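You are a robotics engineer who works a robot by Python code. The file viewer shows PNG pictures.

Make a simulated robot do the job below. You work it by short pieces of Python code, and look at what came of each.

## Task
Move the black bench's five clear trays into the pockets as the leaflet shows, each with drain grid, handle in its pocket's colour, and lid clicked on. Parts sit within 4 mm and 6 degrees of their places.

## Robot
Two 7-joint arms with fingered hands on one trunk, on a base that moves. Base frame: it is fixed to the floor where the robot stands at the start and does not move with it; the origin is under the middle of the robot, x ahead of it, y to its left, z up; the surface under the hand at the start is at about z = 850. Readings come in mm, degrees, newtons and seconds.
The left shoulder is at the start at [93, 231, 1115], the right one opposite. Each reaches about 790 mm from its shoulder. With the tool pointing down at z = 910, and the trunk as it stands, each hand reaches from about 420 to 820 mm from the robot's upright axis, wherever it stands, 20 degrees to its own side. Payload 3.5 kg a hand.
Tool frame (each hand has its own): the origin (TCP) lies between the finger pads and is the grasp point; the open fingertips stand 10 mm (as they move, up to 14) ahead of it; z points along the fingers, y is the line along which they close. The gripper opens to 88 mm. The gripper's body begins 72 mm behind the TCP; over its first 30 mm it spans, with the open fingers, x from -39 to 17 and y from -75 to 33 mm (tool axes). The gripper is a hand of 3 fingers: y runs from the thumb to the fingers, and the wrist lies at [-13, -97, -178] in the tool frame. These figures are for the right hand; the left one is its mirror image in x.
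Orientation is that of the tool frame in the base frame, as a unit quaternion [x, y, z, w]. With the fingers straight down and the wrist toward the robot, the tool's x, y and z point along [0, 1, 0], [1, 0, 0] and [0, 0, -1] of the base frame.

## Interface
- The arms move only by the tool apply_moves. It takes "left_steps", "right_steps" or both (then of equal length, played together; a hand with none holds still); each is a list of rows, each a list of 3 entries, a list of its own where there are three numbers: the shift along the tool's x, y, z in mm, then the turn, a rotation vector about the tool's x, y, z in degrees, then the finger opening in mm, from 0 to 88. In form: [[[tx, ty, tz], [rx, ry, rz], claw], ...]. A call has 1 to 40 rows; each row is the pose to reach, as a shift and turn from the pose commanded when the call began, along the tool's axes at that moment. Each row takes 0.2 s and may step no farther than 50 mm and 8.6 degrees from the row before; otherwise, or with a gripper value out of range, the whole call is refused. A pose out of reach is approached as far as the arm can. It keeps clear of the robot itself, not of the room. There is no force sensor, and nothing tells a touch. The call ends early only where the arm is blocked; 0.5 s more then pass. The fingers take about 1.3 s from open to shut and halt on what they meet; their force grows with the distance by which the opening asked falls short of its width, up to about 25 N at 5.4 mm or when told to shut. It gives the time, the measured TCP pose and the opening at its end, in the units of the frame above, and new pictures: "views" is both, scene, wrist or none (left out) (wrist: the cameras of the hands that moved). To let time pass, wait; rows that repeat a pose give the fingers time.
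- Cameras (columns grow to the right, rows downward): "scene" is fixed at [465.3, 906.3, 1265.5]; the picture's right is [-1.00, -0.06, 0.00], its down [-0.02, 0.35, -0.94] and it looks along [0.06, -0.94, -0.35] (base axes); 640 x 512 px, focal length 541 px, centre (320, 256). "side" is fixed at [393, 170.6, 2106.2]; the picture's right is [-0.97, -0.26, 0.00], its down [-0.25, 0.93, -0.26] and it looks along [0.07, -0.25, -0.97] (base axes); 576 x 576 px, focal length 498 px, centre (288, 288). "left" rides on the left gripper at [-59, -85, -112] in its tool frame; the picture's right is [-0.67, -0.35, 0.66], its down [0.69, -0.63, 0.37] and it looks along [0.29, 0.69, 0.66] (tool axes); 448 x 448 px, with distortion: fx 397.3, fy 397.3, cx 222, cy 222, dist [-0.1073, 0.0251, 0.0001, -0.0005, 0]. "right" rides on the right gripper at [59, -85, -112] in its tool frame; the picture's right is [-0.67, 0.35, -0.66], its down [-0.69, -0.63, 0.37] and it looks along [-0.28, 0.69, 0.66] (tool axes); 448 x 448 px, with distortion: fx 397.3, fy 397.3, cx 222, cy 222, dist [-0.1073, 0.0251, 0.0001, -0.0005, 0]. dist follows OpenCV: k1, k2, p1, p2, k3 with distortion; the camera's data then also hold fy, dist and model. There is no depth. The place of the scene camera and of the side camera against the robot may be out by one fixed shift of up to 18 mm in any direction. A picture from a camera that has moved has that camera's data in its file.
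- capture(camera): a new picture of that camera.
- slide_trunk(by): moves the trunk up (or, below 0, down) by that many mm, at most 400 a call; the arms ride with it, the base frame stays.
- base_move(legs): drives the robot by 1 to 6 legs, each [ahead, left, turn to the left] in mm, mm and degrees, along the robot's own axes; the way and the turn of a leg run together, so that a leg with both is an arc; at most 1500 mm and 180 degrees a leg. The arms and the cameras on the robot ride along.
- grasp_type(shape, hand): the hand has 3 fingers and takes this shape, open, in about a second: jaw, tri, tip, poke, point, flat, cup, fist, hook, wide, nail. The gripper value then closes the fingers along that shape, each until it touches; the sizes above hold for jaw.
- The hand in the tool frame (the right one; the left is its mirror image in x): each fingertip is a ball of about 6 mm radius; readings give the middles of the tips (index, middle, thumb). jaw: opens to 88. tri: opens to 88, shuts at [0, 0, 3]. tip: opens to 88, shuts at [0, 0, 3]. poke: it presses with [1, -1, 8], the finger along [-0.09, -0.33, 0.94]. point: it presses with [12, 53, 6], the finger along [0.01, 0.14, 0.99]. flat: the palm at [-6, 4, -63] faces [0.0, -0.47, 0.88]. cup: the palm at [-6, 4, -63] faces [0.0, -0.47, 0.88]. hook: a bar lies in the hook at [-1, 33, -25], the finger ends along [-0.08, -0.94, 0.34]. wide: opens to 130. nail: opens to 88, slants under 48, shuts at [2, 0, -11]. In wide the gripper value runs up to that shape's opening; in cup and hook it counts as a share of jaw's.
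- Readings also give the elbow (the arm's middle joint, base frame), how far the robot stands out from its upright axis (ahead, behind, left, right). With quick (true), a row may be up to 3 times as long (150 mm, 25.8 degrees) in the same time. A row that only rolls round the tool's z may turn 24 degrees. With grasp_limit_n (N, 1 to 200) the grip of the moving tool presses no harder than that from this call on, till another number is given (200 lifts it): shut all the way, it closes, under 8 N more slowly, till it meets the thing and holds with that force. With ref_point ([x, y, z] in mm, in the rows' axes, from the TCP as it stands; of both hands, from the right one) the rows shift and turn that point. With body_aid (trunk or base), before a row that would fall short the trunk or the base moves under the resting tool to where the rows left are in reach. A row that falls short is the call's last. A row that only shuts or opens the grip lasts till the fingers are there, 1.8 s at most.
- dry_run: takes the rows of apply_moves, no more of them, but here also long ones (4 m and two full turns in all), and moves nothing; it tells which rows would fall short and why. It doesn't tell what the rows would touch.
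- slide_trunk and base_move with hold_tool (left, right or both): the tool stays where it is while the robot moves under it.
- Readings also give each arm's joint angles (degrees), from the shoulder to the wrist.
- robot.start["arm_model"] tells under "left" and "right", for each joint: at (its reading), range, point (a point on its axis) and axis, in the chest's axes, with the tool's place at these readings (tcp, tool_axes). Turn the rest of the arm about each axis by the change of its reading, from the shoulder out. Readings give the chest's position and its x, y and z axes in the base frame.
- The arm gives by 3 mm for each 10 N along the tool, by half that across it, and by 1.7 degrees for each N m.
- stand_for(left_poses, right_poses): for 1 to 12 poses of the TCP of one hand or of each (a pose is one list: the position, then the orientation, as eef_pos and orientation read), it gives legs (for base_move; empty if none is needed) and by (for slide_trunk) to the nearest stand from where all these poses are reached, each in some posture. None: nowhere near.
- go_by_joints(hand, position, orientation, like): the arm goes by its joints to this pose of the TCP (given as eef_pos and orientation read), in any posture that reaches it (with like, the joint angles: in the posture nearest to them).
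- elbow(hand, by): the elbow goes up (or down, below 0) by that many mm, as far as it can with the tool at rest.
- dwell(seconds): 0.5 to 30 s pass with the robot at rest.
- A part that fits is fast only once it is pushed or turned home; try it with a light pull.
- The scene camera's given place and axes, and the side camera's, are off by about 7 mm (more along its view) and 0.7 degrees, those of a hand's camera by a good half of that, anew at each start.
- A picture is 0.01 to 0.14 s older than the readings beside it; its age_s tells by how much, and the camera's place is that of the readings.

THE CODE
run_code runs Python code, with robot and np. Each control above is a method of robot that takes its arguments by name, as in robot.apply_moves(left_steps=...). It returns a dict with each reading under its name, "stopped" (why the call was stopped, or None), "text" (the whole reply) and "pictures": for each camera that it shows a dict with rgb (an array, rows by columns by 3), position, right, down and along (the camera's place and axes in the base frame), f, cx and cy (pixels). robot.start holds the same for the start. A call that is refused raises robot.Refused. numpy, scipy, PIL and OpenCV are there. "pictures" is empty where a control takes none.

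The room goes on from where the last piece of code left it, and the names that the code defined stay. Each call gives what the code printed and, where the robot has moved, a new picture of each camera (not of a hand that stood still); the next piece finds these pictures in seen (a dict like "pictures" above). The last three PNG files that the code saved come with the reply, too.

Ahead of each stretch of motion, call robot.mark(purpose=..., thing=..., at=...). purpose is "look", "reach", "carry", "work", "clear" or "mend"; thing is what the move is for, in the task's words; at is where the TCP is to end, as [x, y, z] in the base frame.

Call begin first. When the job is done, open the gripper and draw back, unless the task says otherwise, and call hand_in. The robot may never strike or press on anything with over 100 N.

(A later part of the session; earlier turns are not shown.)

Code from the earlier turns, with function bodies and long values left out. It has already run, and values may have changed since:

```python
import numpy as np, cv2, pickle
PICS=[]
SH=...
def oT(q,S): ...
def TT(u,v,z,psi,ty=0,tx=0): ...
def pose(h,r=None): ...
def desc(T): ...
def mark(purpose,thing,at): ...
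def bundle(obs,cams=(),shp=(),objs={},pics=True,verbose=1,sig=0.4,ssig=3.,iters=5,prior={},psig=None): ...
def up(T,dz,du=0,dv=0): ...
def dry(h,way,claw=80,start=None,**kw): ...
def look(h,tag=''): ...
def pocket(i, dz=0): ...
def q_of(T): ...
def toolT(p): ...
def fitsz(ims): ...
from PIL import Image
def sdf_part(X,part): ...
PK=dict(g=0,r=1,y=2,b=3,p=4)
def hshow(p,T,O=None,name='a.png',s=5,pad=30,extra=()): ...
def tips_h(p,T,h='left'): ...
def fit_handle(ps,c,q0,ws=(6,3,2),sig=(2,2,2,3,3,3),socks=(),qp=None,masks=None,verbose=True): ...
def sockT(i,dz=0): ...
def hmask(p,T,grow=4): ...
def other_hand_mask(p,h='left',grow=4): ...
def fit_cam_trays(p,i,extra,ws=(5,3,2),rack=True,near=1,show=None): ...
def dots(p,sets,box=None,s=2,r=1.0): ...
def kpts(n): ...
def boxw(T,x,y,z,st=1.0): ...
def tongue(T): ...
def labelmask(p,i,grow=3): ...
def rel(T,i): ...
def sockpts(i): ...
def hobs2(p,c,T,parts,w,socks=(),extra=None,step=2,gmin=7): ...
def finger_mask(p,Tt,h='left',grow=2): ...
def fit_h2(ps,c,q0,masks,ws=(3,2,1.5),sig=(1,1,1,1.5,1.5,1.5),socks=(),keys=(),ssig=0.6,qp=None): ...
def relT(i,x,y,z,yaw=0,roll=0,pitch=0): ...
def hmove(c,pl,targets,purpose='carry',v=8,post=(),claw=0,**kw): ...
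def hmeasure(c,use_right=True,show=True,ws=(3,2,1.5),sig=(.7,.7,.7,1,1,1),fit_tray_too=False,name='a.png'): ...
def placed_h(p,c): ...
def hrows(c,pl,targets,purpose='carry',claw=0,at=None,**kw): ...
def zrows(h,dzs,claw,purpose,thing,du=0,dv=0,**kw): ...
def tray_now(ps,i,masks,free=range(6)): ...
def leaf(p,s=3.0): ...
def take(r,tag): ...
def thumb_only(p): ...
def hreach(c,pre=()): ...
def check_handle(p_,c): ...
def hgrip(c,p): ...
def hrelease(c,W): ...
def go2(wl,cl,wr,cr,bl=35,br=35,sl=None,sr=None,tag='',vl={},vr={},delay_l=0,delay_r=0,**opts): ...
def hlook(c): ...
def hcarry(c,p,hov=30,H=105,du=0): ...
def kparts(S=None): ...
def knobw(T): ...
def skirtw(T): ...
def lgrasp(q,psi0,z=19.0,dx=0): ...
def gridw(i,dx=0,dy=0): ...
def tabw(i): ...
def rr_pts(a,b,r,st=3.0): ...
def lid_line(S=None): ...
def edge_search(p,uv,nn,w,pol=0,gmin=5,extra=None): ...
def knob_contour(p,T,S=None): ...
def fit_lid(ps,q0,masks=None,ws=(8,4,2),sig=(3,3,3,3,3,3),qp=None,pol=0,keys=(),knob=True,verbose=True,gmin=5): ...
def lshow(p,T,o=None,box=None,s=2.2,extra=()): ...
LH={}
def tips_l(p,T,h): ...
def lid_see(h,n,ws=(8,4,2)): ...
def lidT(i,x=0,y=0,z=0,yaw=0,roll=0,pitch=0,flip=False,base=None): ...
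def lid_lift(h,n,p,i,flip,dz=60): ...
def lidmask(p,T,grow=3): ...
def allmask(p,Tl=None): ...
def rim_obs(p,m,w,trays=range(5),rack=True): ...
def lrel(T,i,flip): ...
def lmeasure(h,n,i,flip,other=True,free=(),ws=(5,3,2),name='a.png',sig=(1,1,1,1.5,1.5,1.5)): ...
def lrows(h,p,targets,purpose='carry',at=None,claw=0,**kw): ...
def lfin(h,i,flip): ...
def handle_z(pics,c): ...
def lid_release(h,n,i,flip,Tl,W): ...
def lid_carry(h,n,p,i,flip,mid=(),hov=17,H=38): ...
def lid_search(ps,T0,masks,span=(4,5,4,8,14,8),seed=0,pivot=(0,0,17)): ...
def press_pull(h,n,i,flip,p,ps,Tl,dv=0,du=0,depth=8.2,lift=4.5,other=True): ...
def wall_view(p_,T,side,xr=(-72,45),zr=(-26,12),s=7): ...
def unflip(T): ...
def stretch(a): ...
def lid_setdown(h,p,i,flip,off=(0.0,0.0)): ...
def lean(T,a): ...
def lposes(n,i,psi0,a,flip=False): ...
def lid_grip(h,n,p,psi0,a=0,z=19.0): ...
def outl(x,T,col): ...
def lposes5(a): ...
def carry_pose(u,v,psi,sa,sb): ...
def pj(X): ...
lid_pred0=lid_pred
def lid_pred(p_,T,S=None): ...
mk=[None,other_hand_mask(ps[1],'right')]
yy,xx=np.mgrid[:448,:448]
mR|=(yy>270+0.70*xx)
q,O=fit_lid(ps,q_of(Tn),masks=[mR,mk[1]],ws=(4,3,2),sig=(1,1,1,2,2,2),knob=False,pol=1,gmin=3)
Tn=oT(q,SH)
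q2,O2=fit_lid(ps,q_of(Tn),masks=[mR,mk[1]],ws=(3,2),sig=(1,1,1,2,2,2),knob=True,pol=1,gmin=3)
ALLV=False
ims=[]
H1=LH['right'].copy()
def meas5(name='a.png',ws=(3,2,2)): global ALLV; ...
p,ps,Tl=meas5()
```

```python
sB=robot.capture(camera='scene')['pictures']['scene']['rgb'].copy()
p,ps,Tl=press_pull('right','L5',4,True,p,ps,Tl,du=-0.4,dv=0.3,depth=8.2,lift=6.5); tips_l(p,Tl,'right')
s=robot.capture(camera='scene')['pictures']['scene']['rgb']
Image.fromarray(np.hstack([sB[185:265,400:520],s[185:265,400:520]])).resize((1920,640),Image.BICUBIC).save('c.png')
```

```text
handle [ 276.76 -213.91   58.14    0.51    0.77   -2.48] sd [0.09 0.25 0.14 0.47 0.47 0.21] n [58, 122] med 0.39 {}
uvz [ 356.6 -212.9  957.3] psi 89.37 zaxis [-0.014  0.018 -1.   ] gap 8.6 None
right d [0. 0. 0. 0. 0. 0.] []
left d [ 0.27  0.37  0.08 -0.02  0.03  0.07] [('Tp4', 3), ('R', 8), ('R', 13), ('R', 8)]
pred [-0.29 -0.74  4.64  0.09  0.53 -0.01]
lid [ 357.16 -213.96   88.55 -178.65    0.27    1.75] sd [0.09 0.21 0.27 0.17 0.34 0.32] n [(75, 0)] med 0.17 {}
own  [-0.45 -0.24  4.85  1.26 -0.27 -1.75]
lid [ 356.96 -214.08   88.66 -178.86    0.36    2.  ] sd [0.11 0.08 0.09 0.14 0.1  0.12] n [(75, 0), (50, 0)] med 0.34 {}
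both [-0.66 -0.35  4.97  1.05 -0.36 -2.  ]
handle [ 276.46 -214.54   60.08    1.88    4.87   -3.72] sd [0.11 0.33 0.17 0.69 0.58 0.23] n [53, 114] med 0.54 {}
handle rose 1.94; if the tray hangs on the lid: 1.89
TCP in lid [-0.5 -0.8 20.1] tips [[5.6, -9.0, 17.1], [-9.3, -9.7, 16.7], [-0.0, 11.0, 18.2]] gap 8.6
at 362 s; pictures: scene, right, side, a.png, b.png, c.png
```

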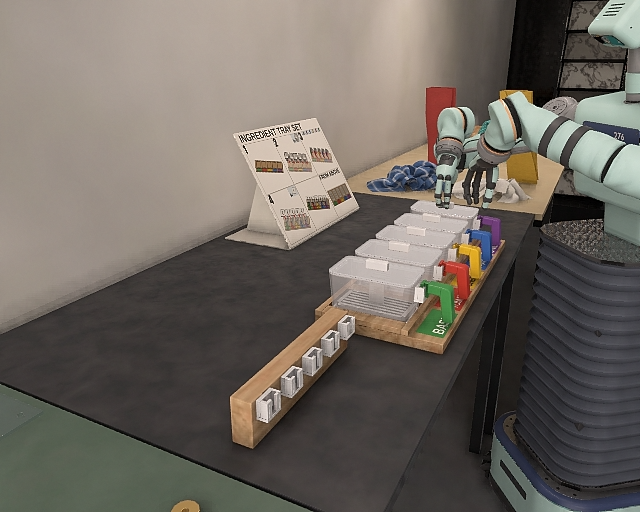

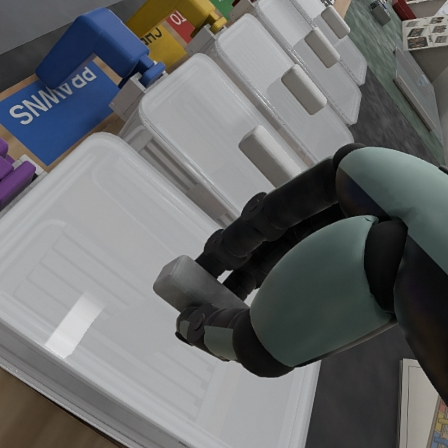

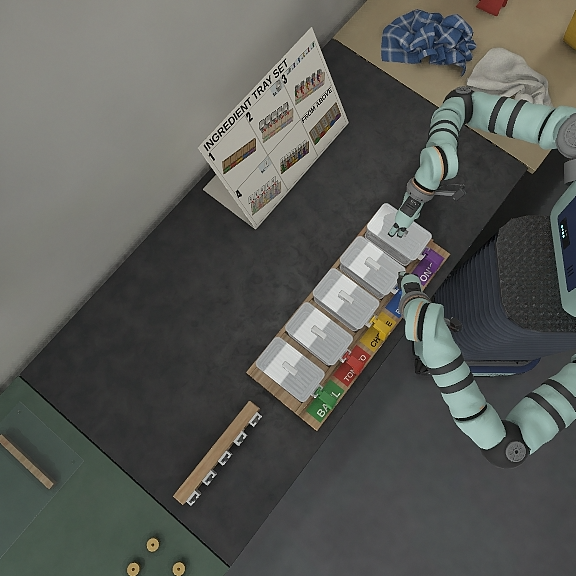

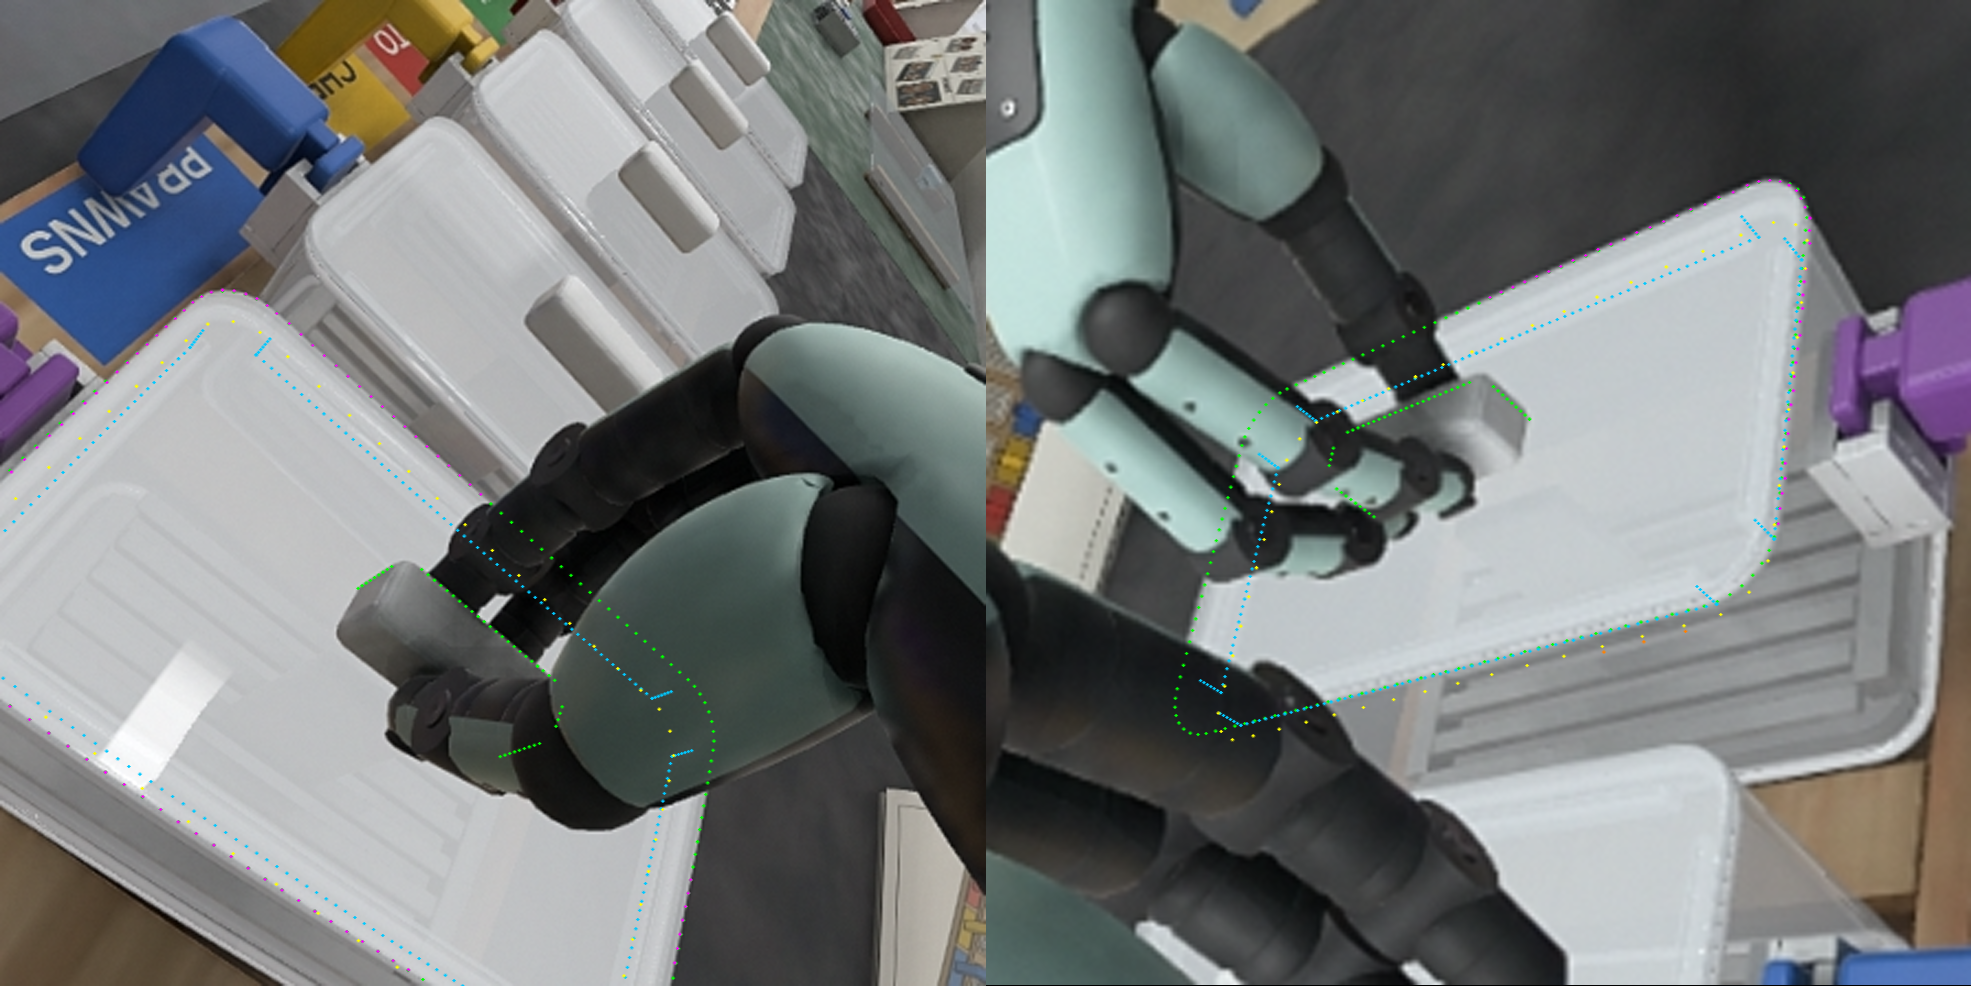

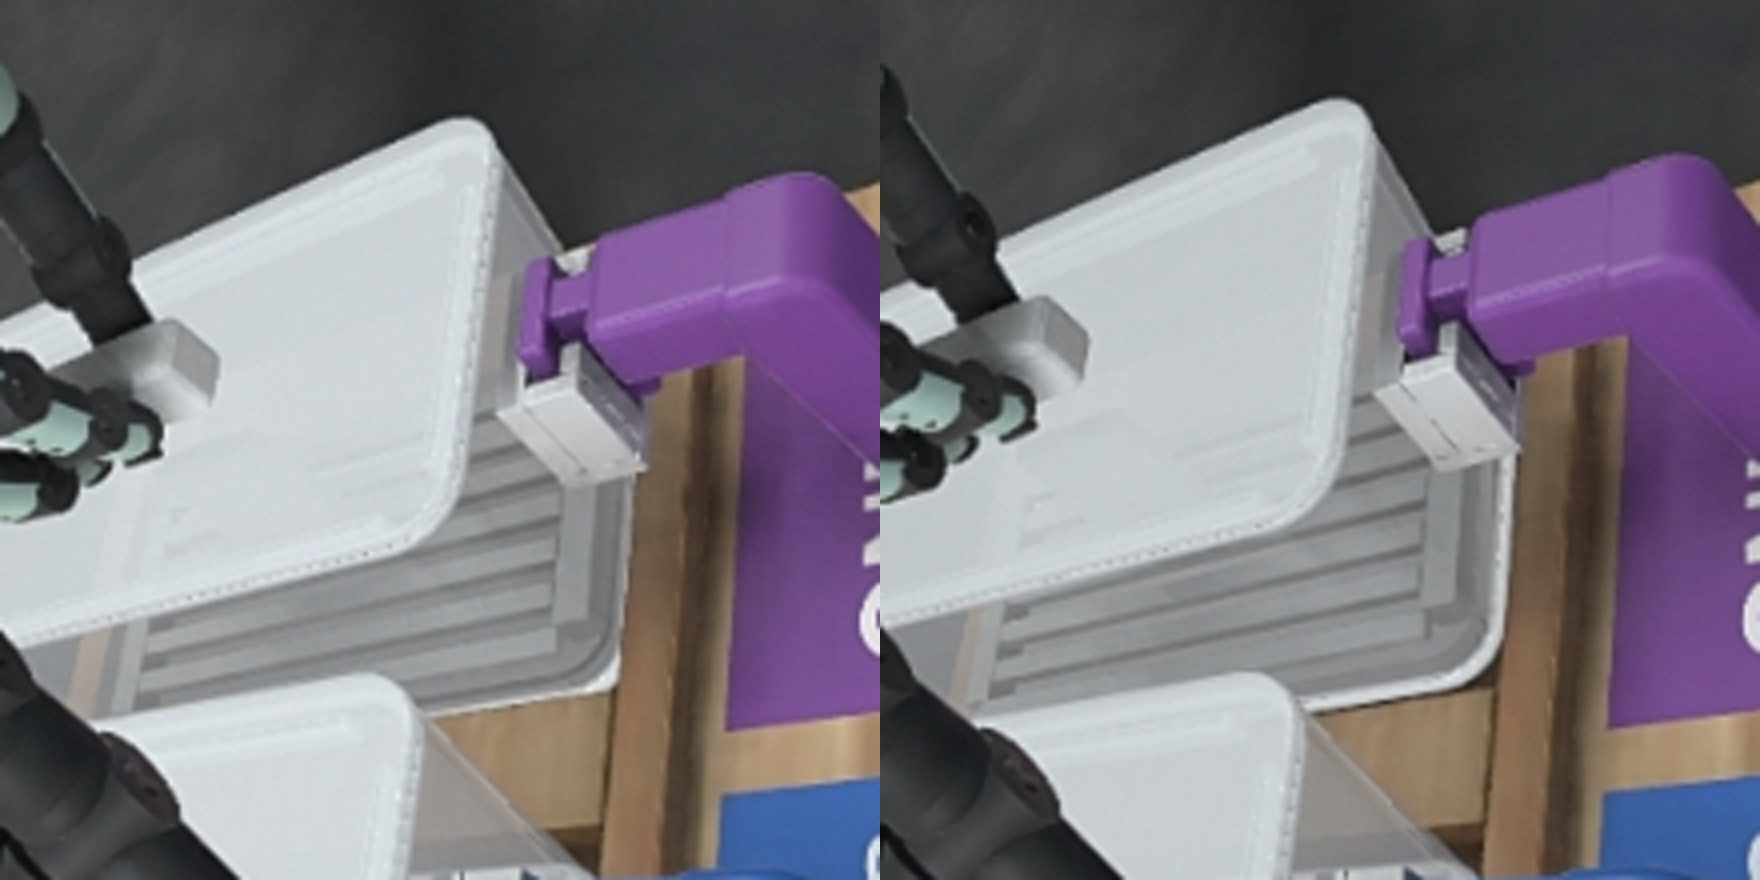

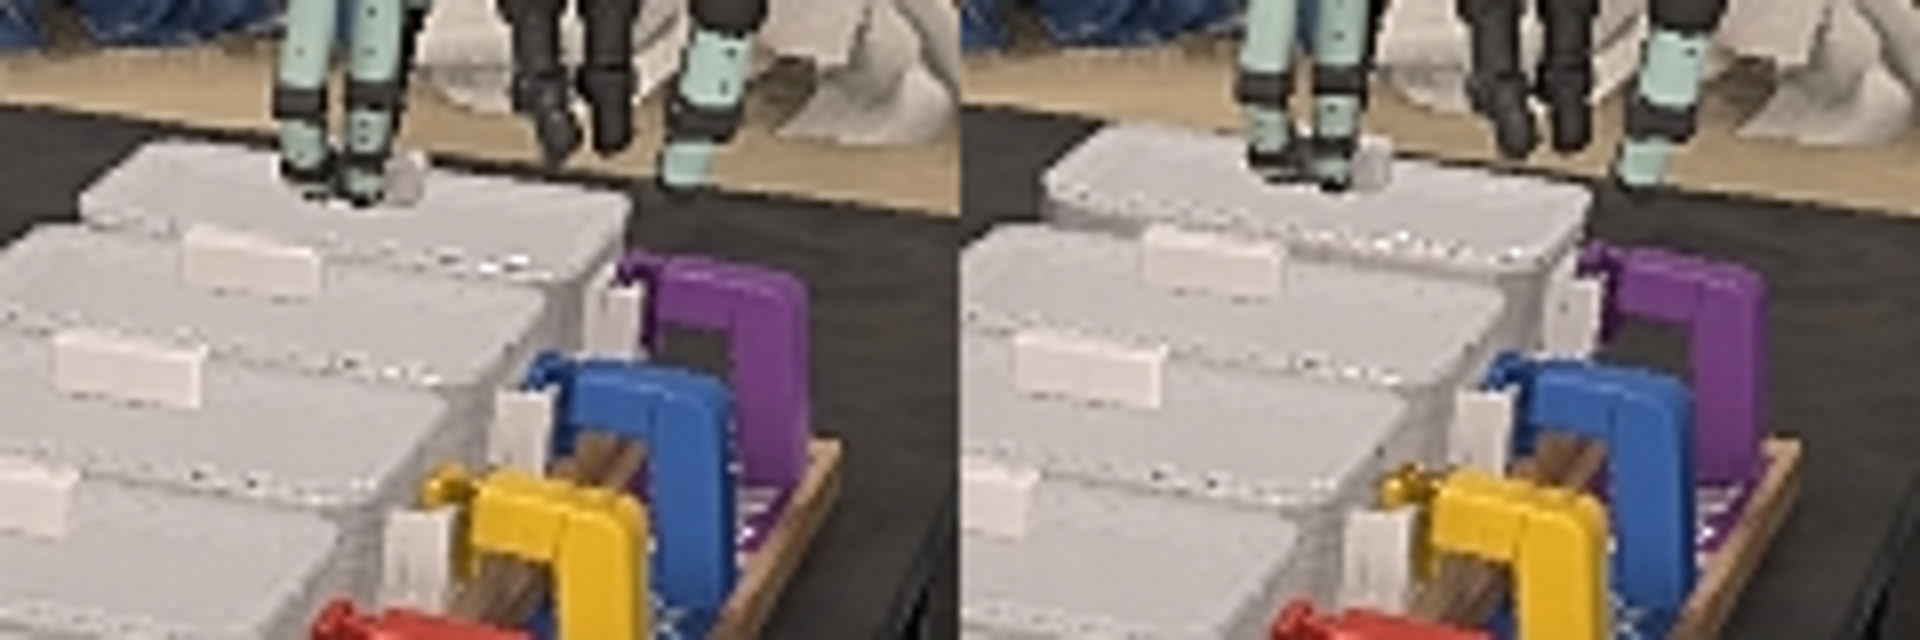

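```python
lid_setdown('right',p,4,True)
p,ps,Tl=lmeasure('right','L5',4,True,other=True); tips_l(p,Tl,'right')
print('lid vs pocket',np.round(q_of(Tl),2),np.round(q_of(pocket(4,0)),2))
```

```text
uvz [ 357.2 -211.5  954.5] psi 88.04 zaxis [-0.043  0.022 -0.999] gap 9.0 None
right d [ 0.2   0.23  0.12 -0.02  0.02 -0.  ] [('R', 3)]
left d [ 0.2  -0.24  0.15  0.04  0.04  0.05] [('R', 8), ('R', 13), ('R', 8)]
pred [ 0.68  1.13  1.72 -0.28 -0.06 -0.36]
lid [ 358.57 -212.66   85.59  180.87    1.25    1.29] sd [0.1  0.19 0.24 0.18 0.3  0.31] n [(74, 0)] med 0.14 {}
own  [ 0.96  1.07  1.89  0.77 -1.25 -1.29]
lid [ 358.59 -212.97   85.96  180.81    1.56    1.08] sd [0.08 0.07 0.08 0.12 0.09 0.11] n [(74, 0), (70, 0)] med 0.3 {}
both [ 0.98  0.75  2.26  0.71 -1.56 -1.08]
TCP in lid [-0.4 -0.6 19.5] tips [[5.5, -9.1, 16.7], [-9.4, -9.5, 16.3], [0.3, 11.1, 17.4]] gap 9.0
lid vs pocket [ 358.59 -212.97   85.96 -179.19    1.56    1.08] [ 358.77 -214.14   17.98   -0.28    0.      0.  ]
at 362 s; pictures: scene, right, side, a.png
```

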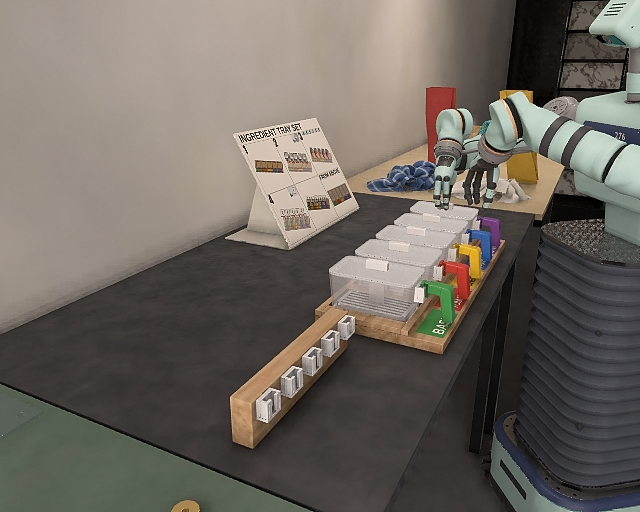

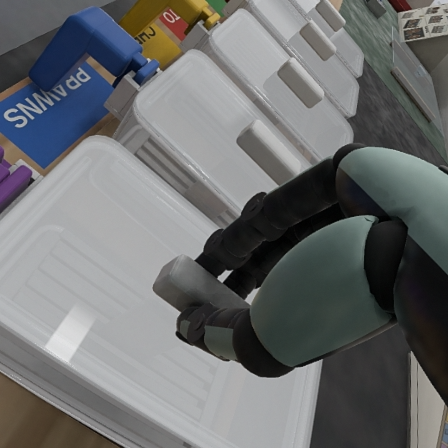

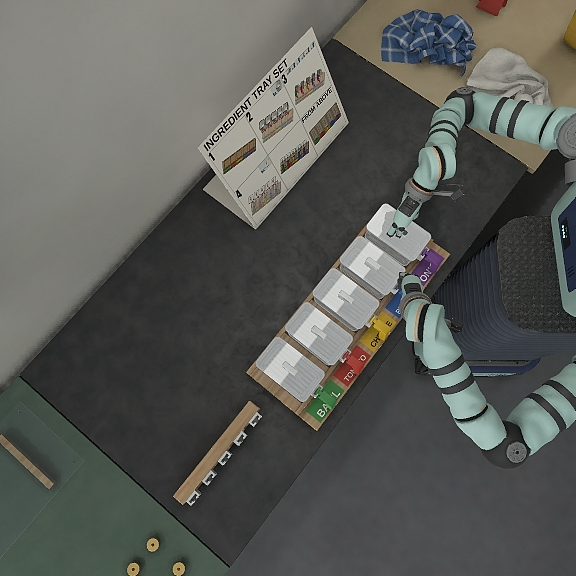

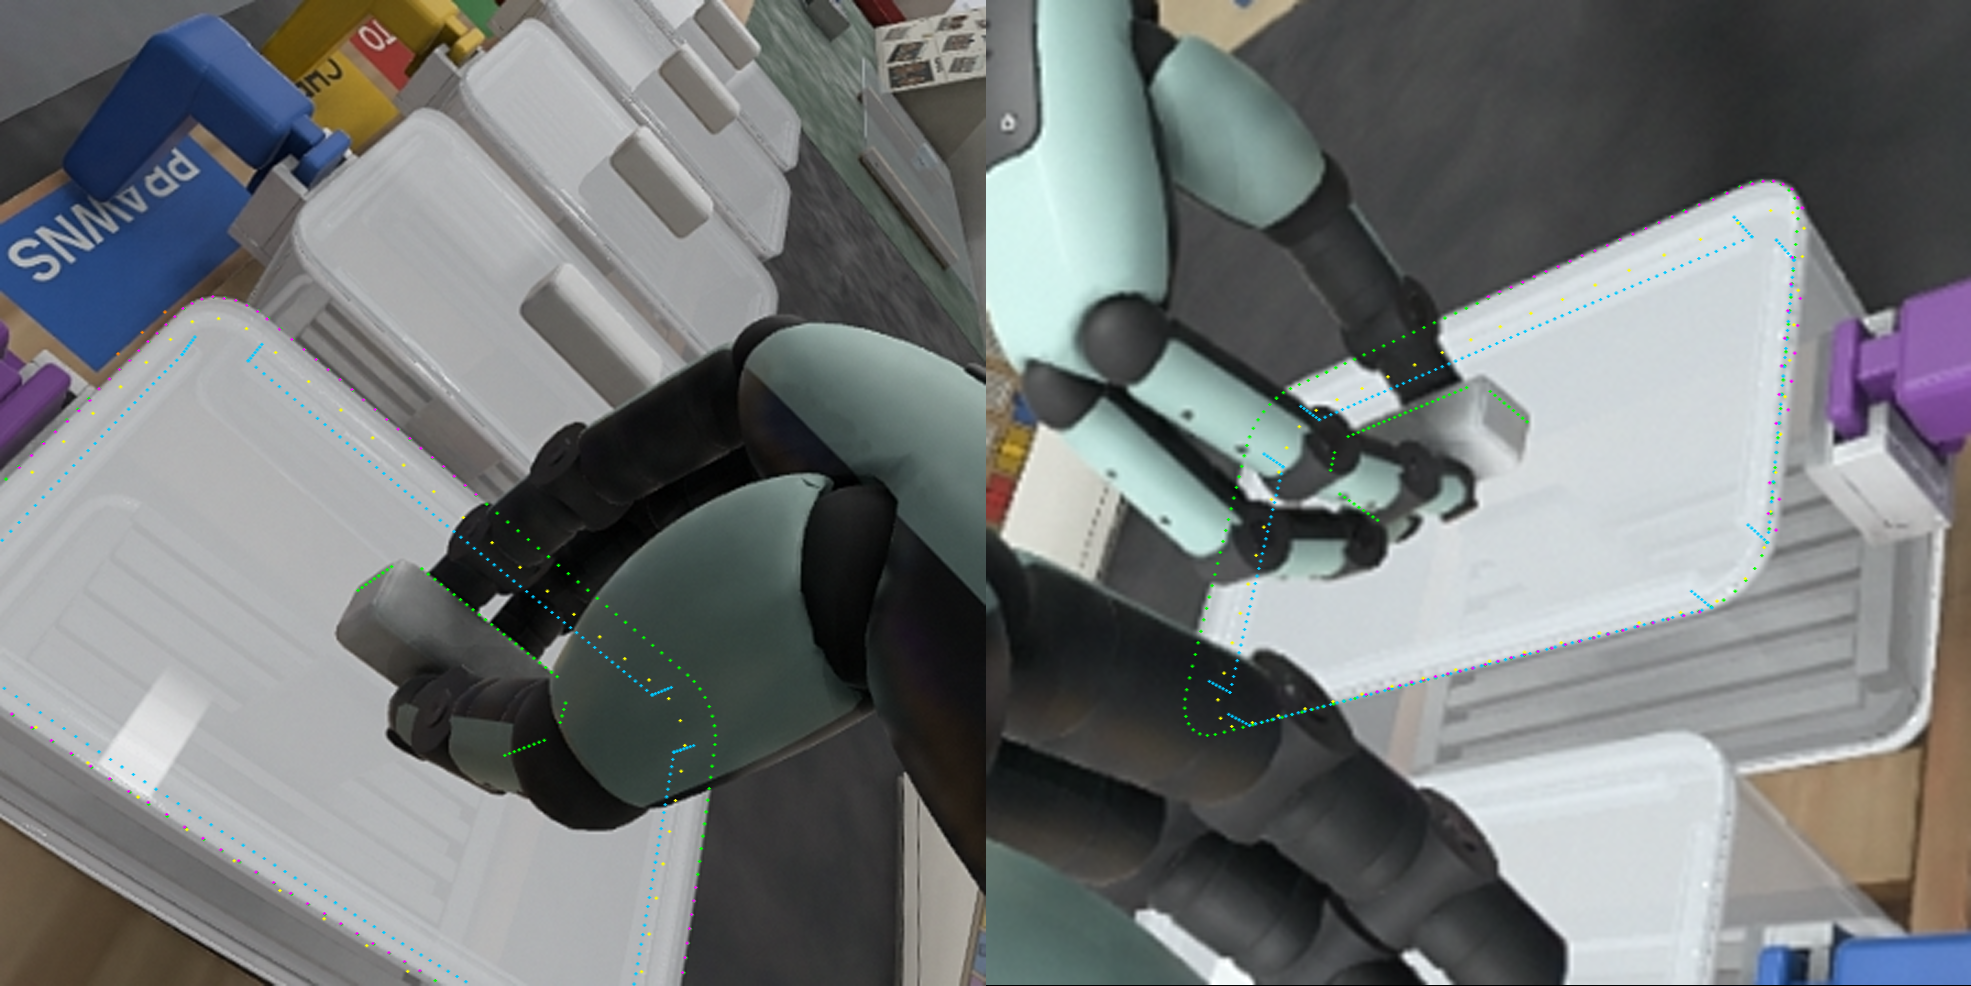

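```python
print(PK if 'PK' in globals() else None); print({k:(round(v,2) if np.isscalar(v) else v) for k,v in SH.items()})
pre=[x for x in (PICS if isinstance(PICS,list) else PICS.values()) if x.get('cam')=='right'][-8:]
print([(x.get('tag'),desc(toolT(x))[:30]) for x in pre])
ims=[dots(p,[],box=(0,330,170,448),s=5.6),dots(ps[1],[],box=(230,130,370,230),s=6.6)]
Image.fromarray(fitsz(ims)).save('a.png')
s=robot.capture(camera='side')['pictures']['side']['rgb']; Image.fromarray(s[190:290,340:460]).resize((1080,900),Image.BICUBIC).save('b.png')
```

```text
{'g': 0, 'r': 1, 'y': 2, 'b': 3, 'p': 4}
{'zb': 849.25, 'ta': 72.39, 'tb': 42.51, 'tr': 11.47, 'tH': 70.12, 'ba': 67.85, 'bb': 37.98, 'br': 11.59, 'bz': 1.5, 'la': 74.95, 'lb': 44.86, 'lr': 13.34, 'lz': 7.33, 'ga': 63.98, 'gb': 34.05, 'gz': 8.07, 'rp': 109.93, 'rw': 41.47, 'rl': 71.65, 'rt': 11.28, 'rH': 26.85, 'rh': 17.98, 'ro': 288.62, 'lx0': 89.1, 'lx1': 135.91, 'lw': 48.87, 'sp': 54.79}
[('', 'uvz [ 382.8 -270.8 1000.5] psi'), ('L5 hover', 'uvz [ 823.7 -559.9  897.7] psi'), ('L5 gripped', 'uvz [ 828.3 -555.5  869.4] psi'), ('L5 over tray', 'uvz [ 357.1 -211.7  966.9] psi'), ('lid carry', 'uvz [ 355.4 -213.3  963. ] psi'), ('lid carry', 'uvz [ 357.7 -212.8  953.5] psi'), ('press+pull', 'uvz [ 356.7 -213.2  958. ] psi'), ('lid work', 'uvz [ 358.6 -211.8  954.7] psi')]
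at 362 s; pictures: a.png, b.png
```

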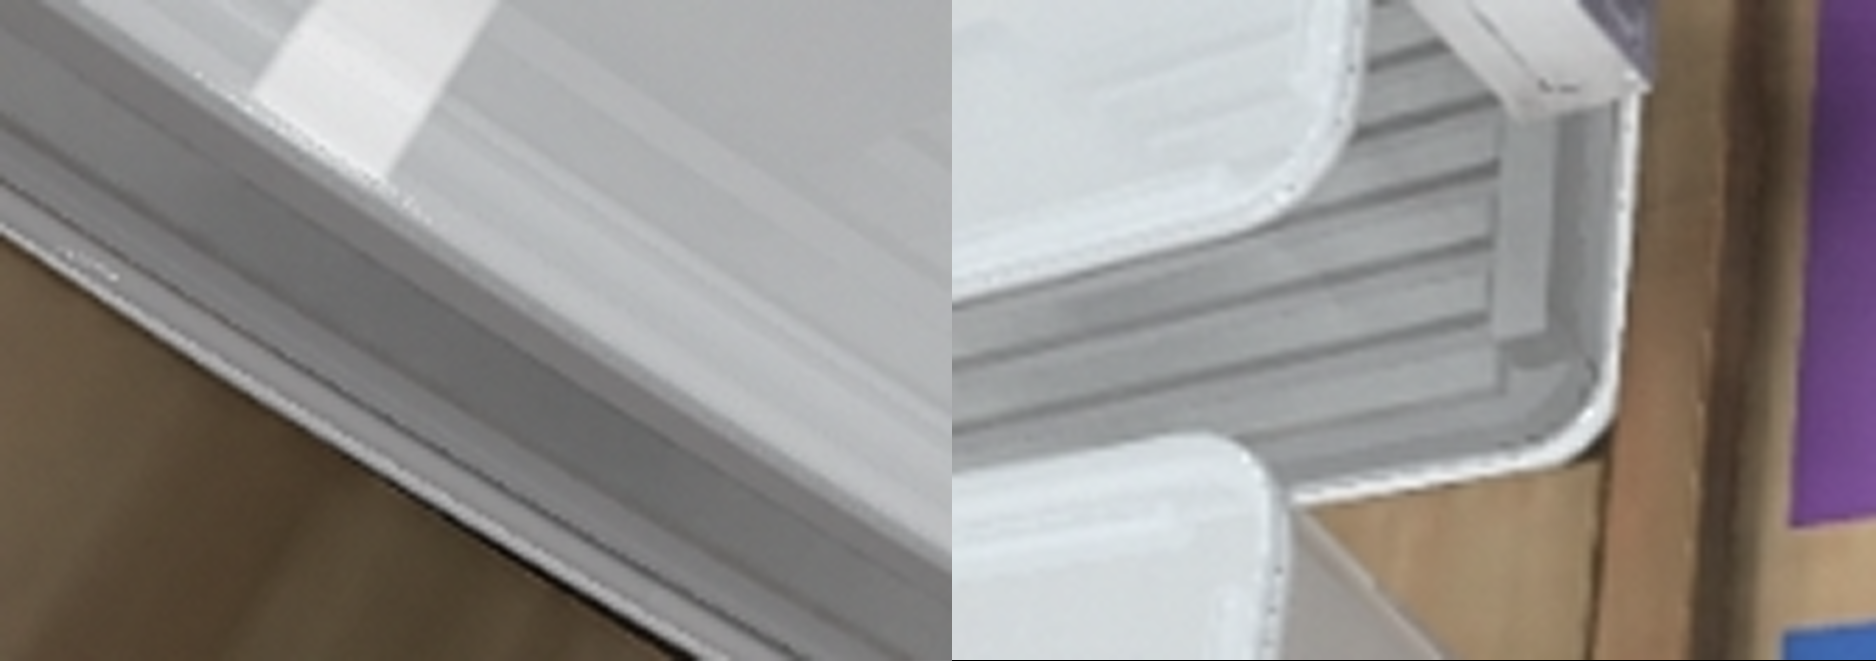

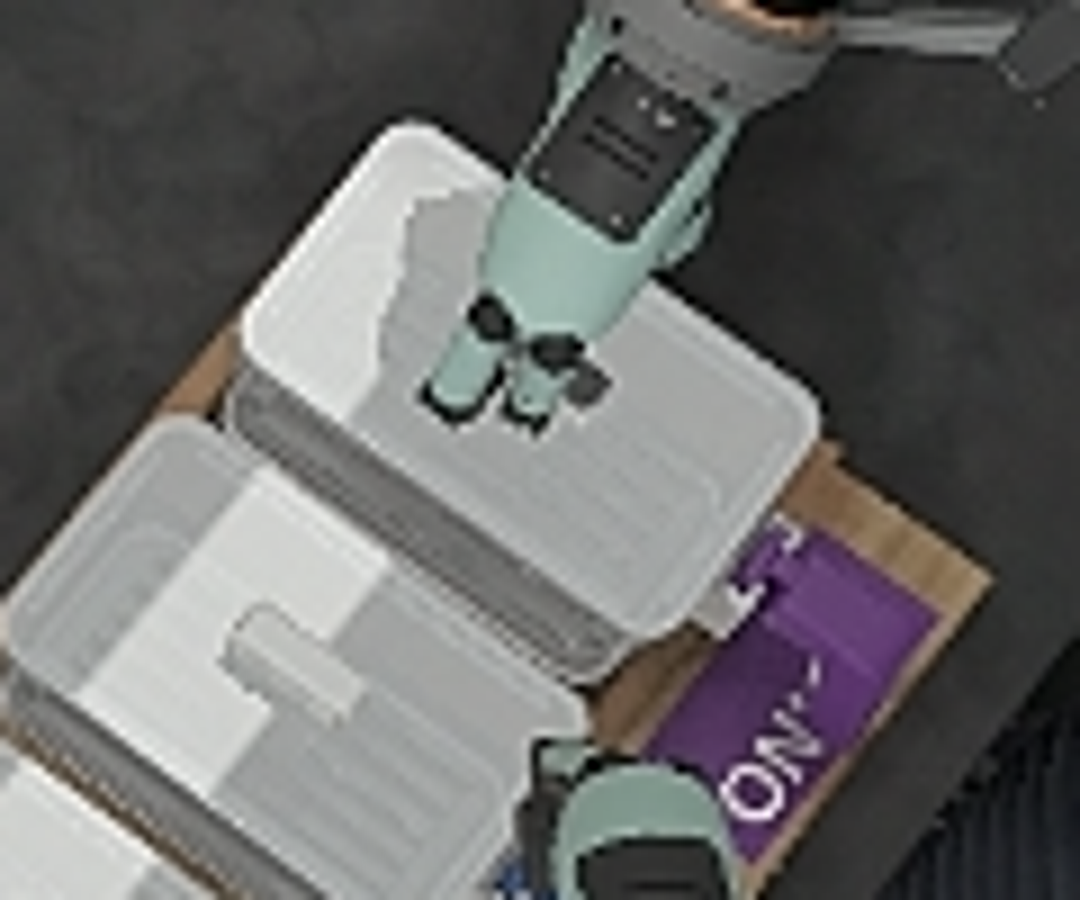

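```python
b=pocket(4,0)
lrows('right',p,[lidT(4,-0.2,0.6,1.0,0.6,-0.9,-0.6,flip=True,base=b),lidT(4,-0.3,0.4,-0.4,0.4,-0.6,-0.4,flip=True,base=b)],purpose='work')
p,ps,Tl=lmeasure('right','L5',4,True,other=True); tips_l(p,Tl,'right')
print('lid vs pocket',np.round(q_of(Tl),2),np.round(q_of(pocket(4,0)),2))
Image.fromarray(fitsz([dots(p,[],box=(0,330,170,448),s=5.6),dots(ps[1],[],box=(230,130,370,230),s=6.6)])).save('b.png')
```

```text
uvz [ 358.1 -212.6  952.5] psi 87.64 zaxis [-0.059  0.044 -0.997] gap 9.0 None
right d [0. 0. 0. 0. 0. 0.] []
left d [ 0.22 -0.31  0.54  0.04  0.01  0.01] [('R', 8), ('R', 13), ('R', 8)]
pred [ 1.31 -0.27  0.56  0.32 -0.36 -0.21]
lid [ 358.67 -213.8    83.92 -179.46    0.69   -0.33] sd [0.1  0.2  0.24 0.18 0.3  0.3 ] n [(74, 0)] med 0.19 {}
own  [ 1.05 -0.07  0.23  0.47 -0.69  0.33]
lid [ 358.64 -213.89   84.03 -179.53    0.78   -0.3 ] sd [0.08 0.07 0.08 0.13 0.09 0.1 ] n [(75, 0), (28, 0)] med 0.18 {}
both [ 1.02 -0.17  0.33  0.39 -0.78  0.3 ]
TCP in lid [-0.5 -0.4 19.8] tips [[5.4, -9.3, 16.6], [-9.5, -9.2, 16.7], [0.1, 11.3, 17.5]] gap 9.0
lid vs pocket [ 358.64 -213.89   84.03 -179.53    0.78   -0.3 ] [ 358.77 -214.14   17.98   -0.28    0.      0.  ]
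at 363 s; pictures: scene, side, a.png, b.png
```

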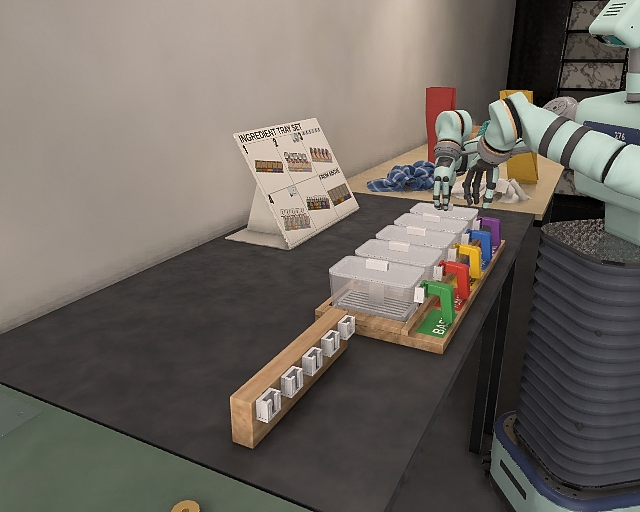

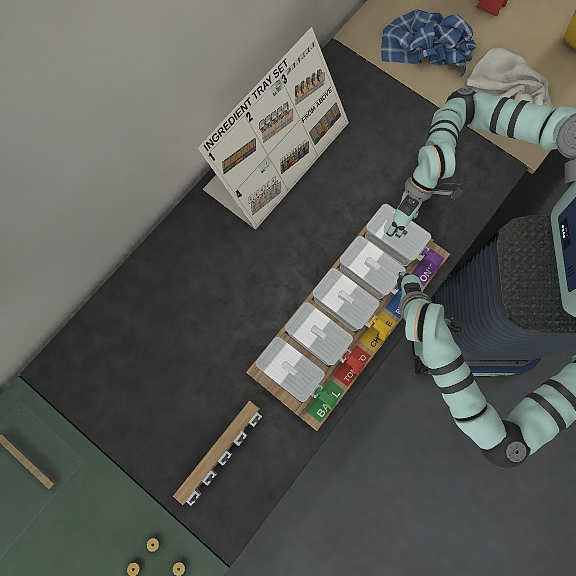

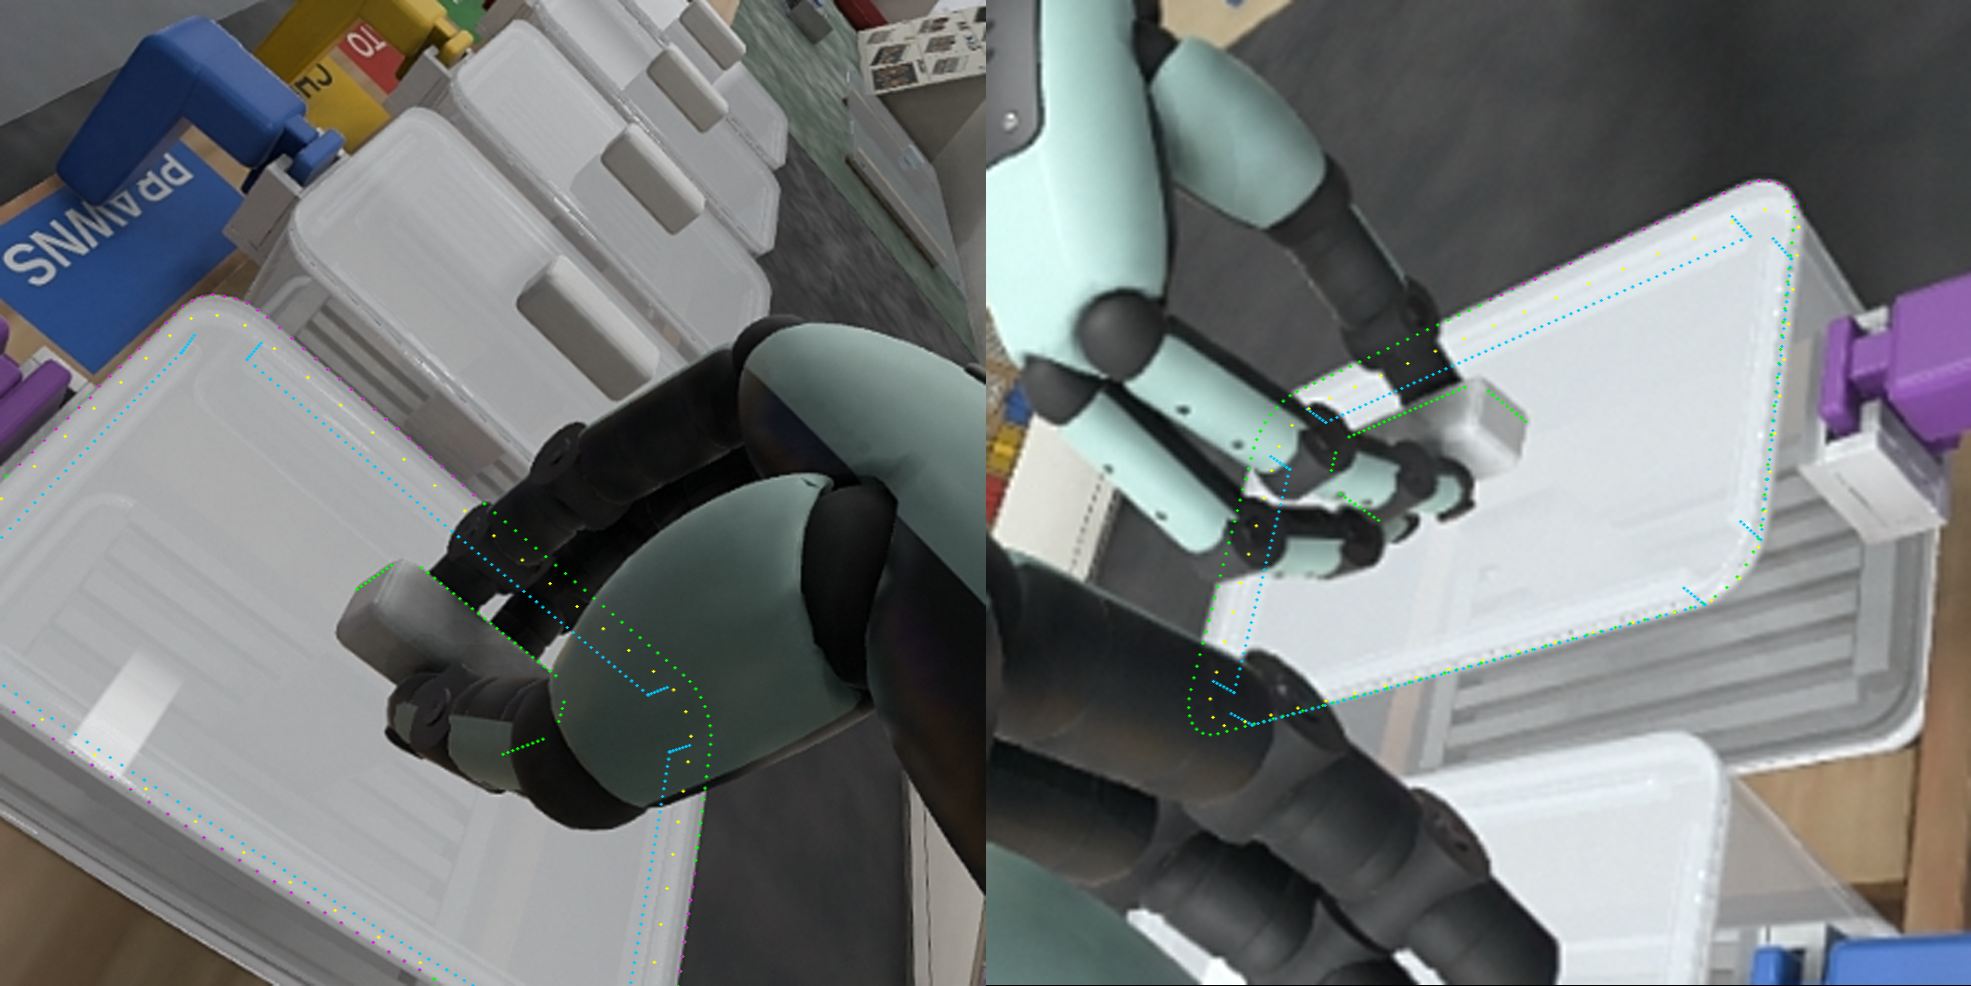

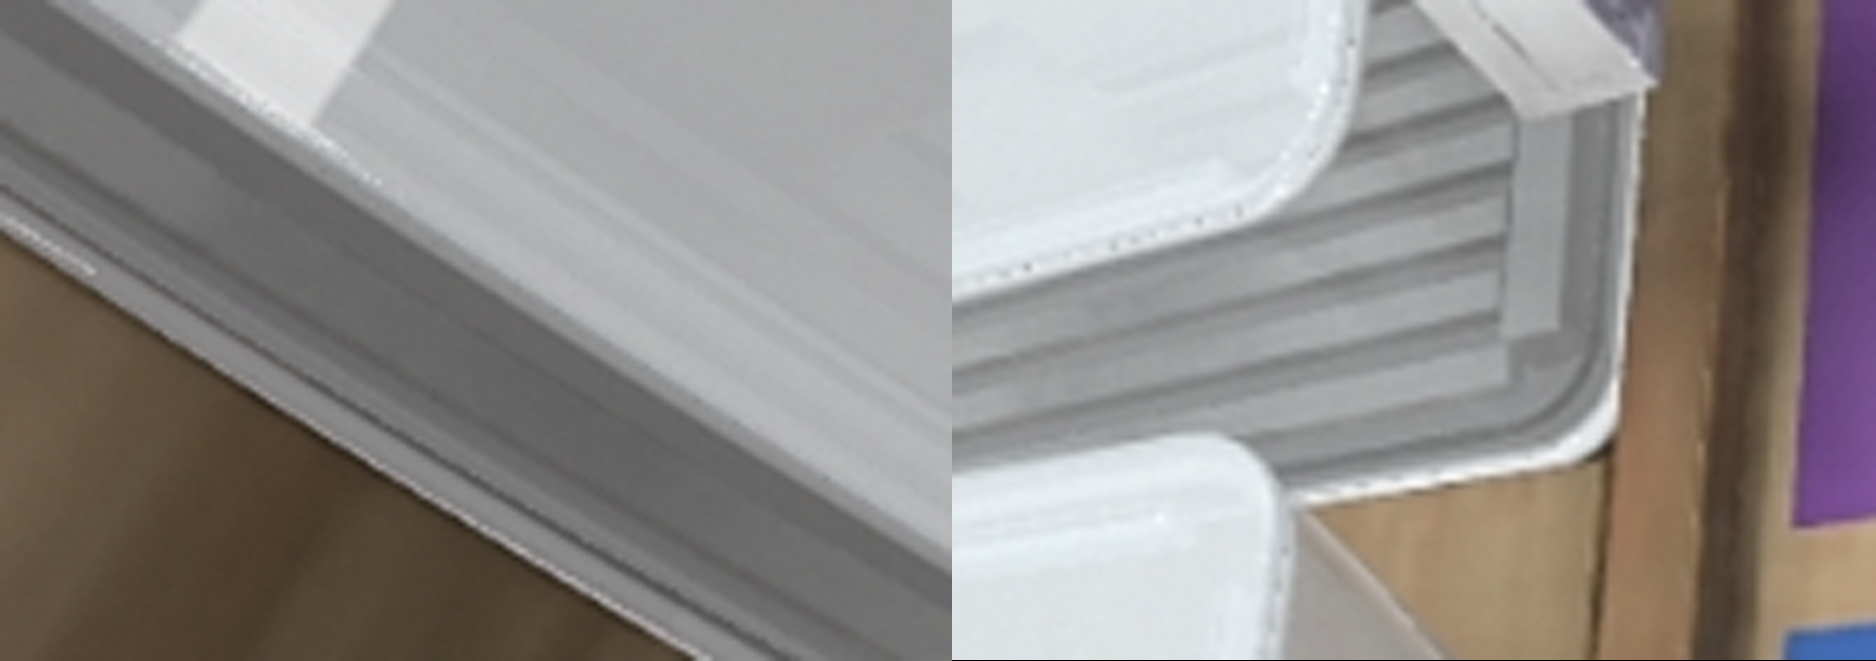

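```python
T0=pose('right'); Wr=TT(345,-325,1060,88); Wl=TT(225,-30,1065,-50)
r=dry('right',[up(T0,55),Wr],44,blend=[25]); r2=dry('left',[Wl],44)
if 'every row' in r['text'] and 'every row' in r2['text']:
    lid_release('right','L5',4,True,Tl,Wr)
    pLf=look('left'); pRf=look('right')
    mark('clear','lid',Wr[:3,3])
    r=go2([Wl],[31,44],[up(pose('right'),55),Wr],[30,30,44],bl=[],br=[25],vl=dict(v=16,v0=8,v1=8),vr=dict(v=34,v0=10,v1=10),tag='final')
```

```text
dry 7 rows: every row is in reach
dry 4 rows: every row is in reach
gap after opening 32.9
dry 7 every row is in reach
t 367.1 stand [ -58.5 -437.6   37.8] chest [-207.2, -370.5, 1128.6] trunk [-206.0, 249.0]
left uvz [ 223.8  -31.6 1064.3] psi -49.82 zaxis [ 0.004 -0.002 -1.   ] gap 43.2 q [78.9, 65.7, -42.2, 102.7, 142.3, -94.2, -3.1] elbow [ -97.  102. 1140.]
right uvz [ 344.8 -325.5 1058.4] psi 87.62 zaxis [-0.     0.002 -1.   ] gap 42.7 q [60.1, 70.0, -17.3, 135.4, 121.4, -100.6, 56.1] elbow [ 434. -664. 1099.]
at 367 s; pictures: scene, right, left, side
```

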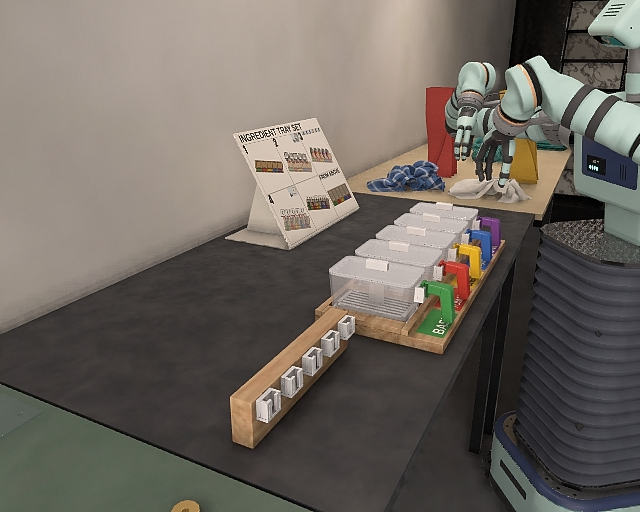

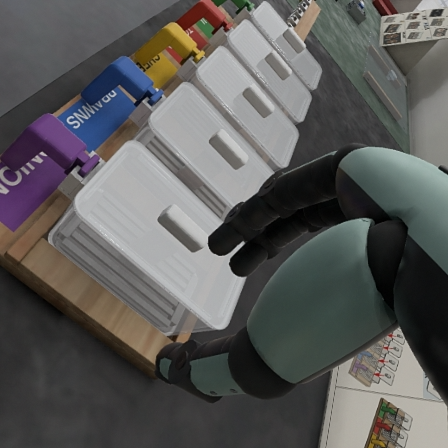

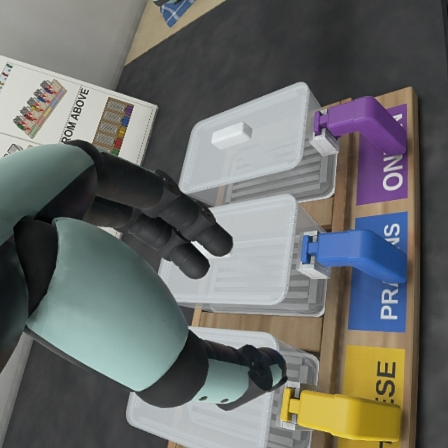

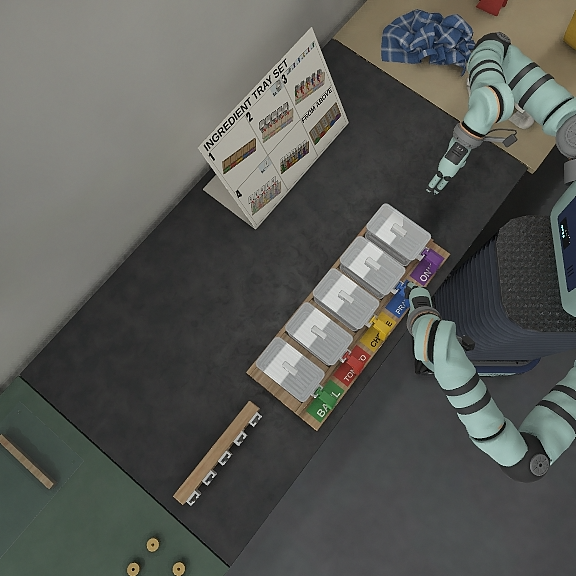

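```python
pR=look('right'); pL=look('left')
for x in (pR,pL):
    m=allmask(x)
    for w in (4,2.5,2):
        o=rim_obs(x,m,w,[]); 
        if sum(len(y['q']) for y in o)>5: bundle(o,objs={},pics=True,verbose=0,sig=max(.4,w/5),iters=3,prior={})
    print(x['cam'],np.round(x.get('d',np.zeros(6)),2),sum(len(y['q']) for y in o))
FIN={}
for i in range(5):
    T=lidT(i,base=pocket(i,0)); pp=[pR,pL] if i>=2 else [pR]
    q,O=fit_lid(pp,q_of(T),ws=(4,3,2),sig=(2,2,1.5,2,1,1),knob=True,gmin=3,verbose=False); FIN[i]=oT(q,SH)
    print('lid',i,'off its place',np.round(q-q_of(T),1),[len(o['q']) for o in O])
def outl(x):
    L=[]
    for i in range(5): L.append((lid_pred(x,lidT(i,base=pocket(i,0)))[0][::2],(255,0,255)))
    im=cv2.resize(x['rgb'],None,fx=3,fy=3,interpolation=cv2.INTER_CUBIC)
    for U,c in L:
        for a in U: cv2.circle(im,(int((a[0]+.5)*3),int((a[1]+.5)*3)),1,c,-1)
    return im
Image.fromarray(outl(pR)[:1080,:1080]).save('a.png'); Image.fromarray(outl(pL)[150:,300:]).save('b.png')
s=robot.capture(camera='scene')['pictures']['scene']['rgb']; t=robot.capture(camera='side')['pictures']['side']['rgb']
Image.fromarray(np.hstack([cv2.resize(s[185:365,305:525],(1100,900),interpolation=cv2.INTER_CUBIC),cv2.resize(t[195:440,235:460],(826,900),interpolation=cv2.INTER_CUBIC)])).save('c.png')
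```

```text
right [-0.24  0.23 -0.17 -0.02 -0.03 -0.  ] 13
left [-0.19 -0.12  0.37  0.01 -0.03  0.02] 25
lid 0 off its place [ 0.7  3.  -0.7  0.8 -0.4  0.2] [86]
lid 1 off its place [-0.4  2.9 -0.8  0.  -0.3  0.1] [104]
lid 2 off its place [ 1.   0.3  0.7 -0.2 -0.7  0. ] [78, 58]
lid 3 off its place [ 0.2  1.2  0.2 -0.3  0.7  0.2] [69, 91]
lid 4 off its place [ 0.7 -0.9  0.1 -0.2 -1.   0.2] [119, 127]
at 367 s; pictures: a.png, b.png, c.png
```

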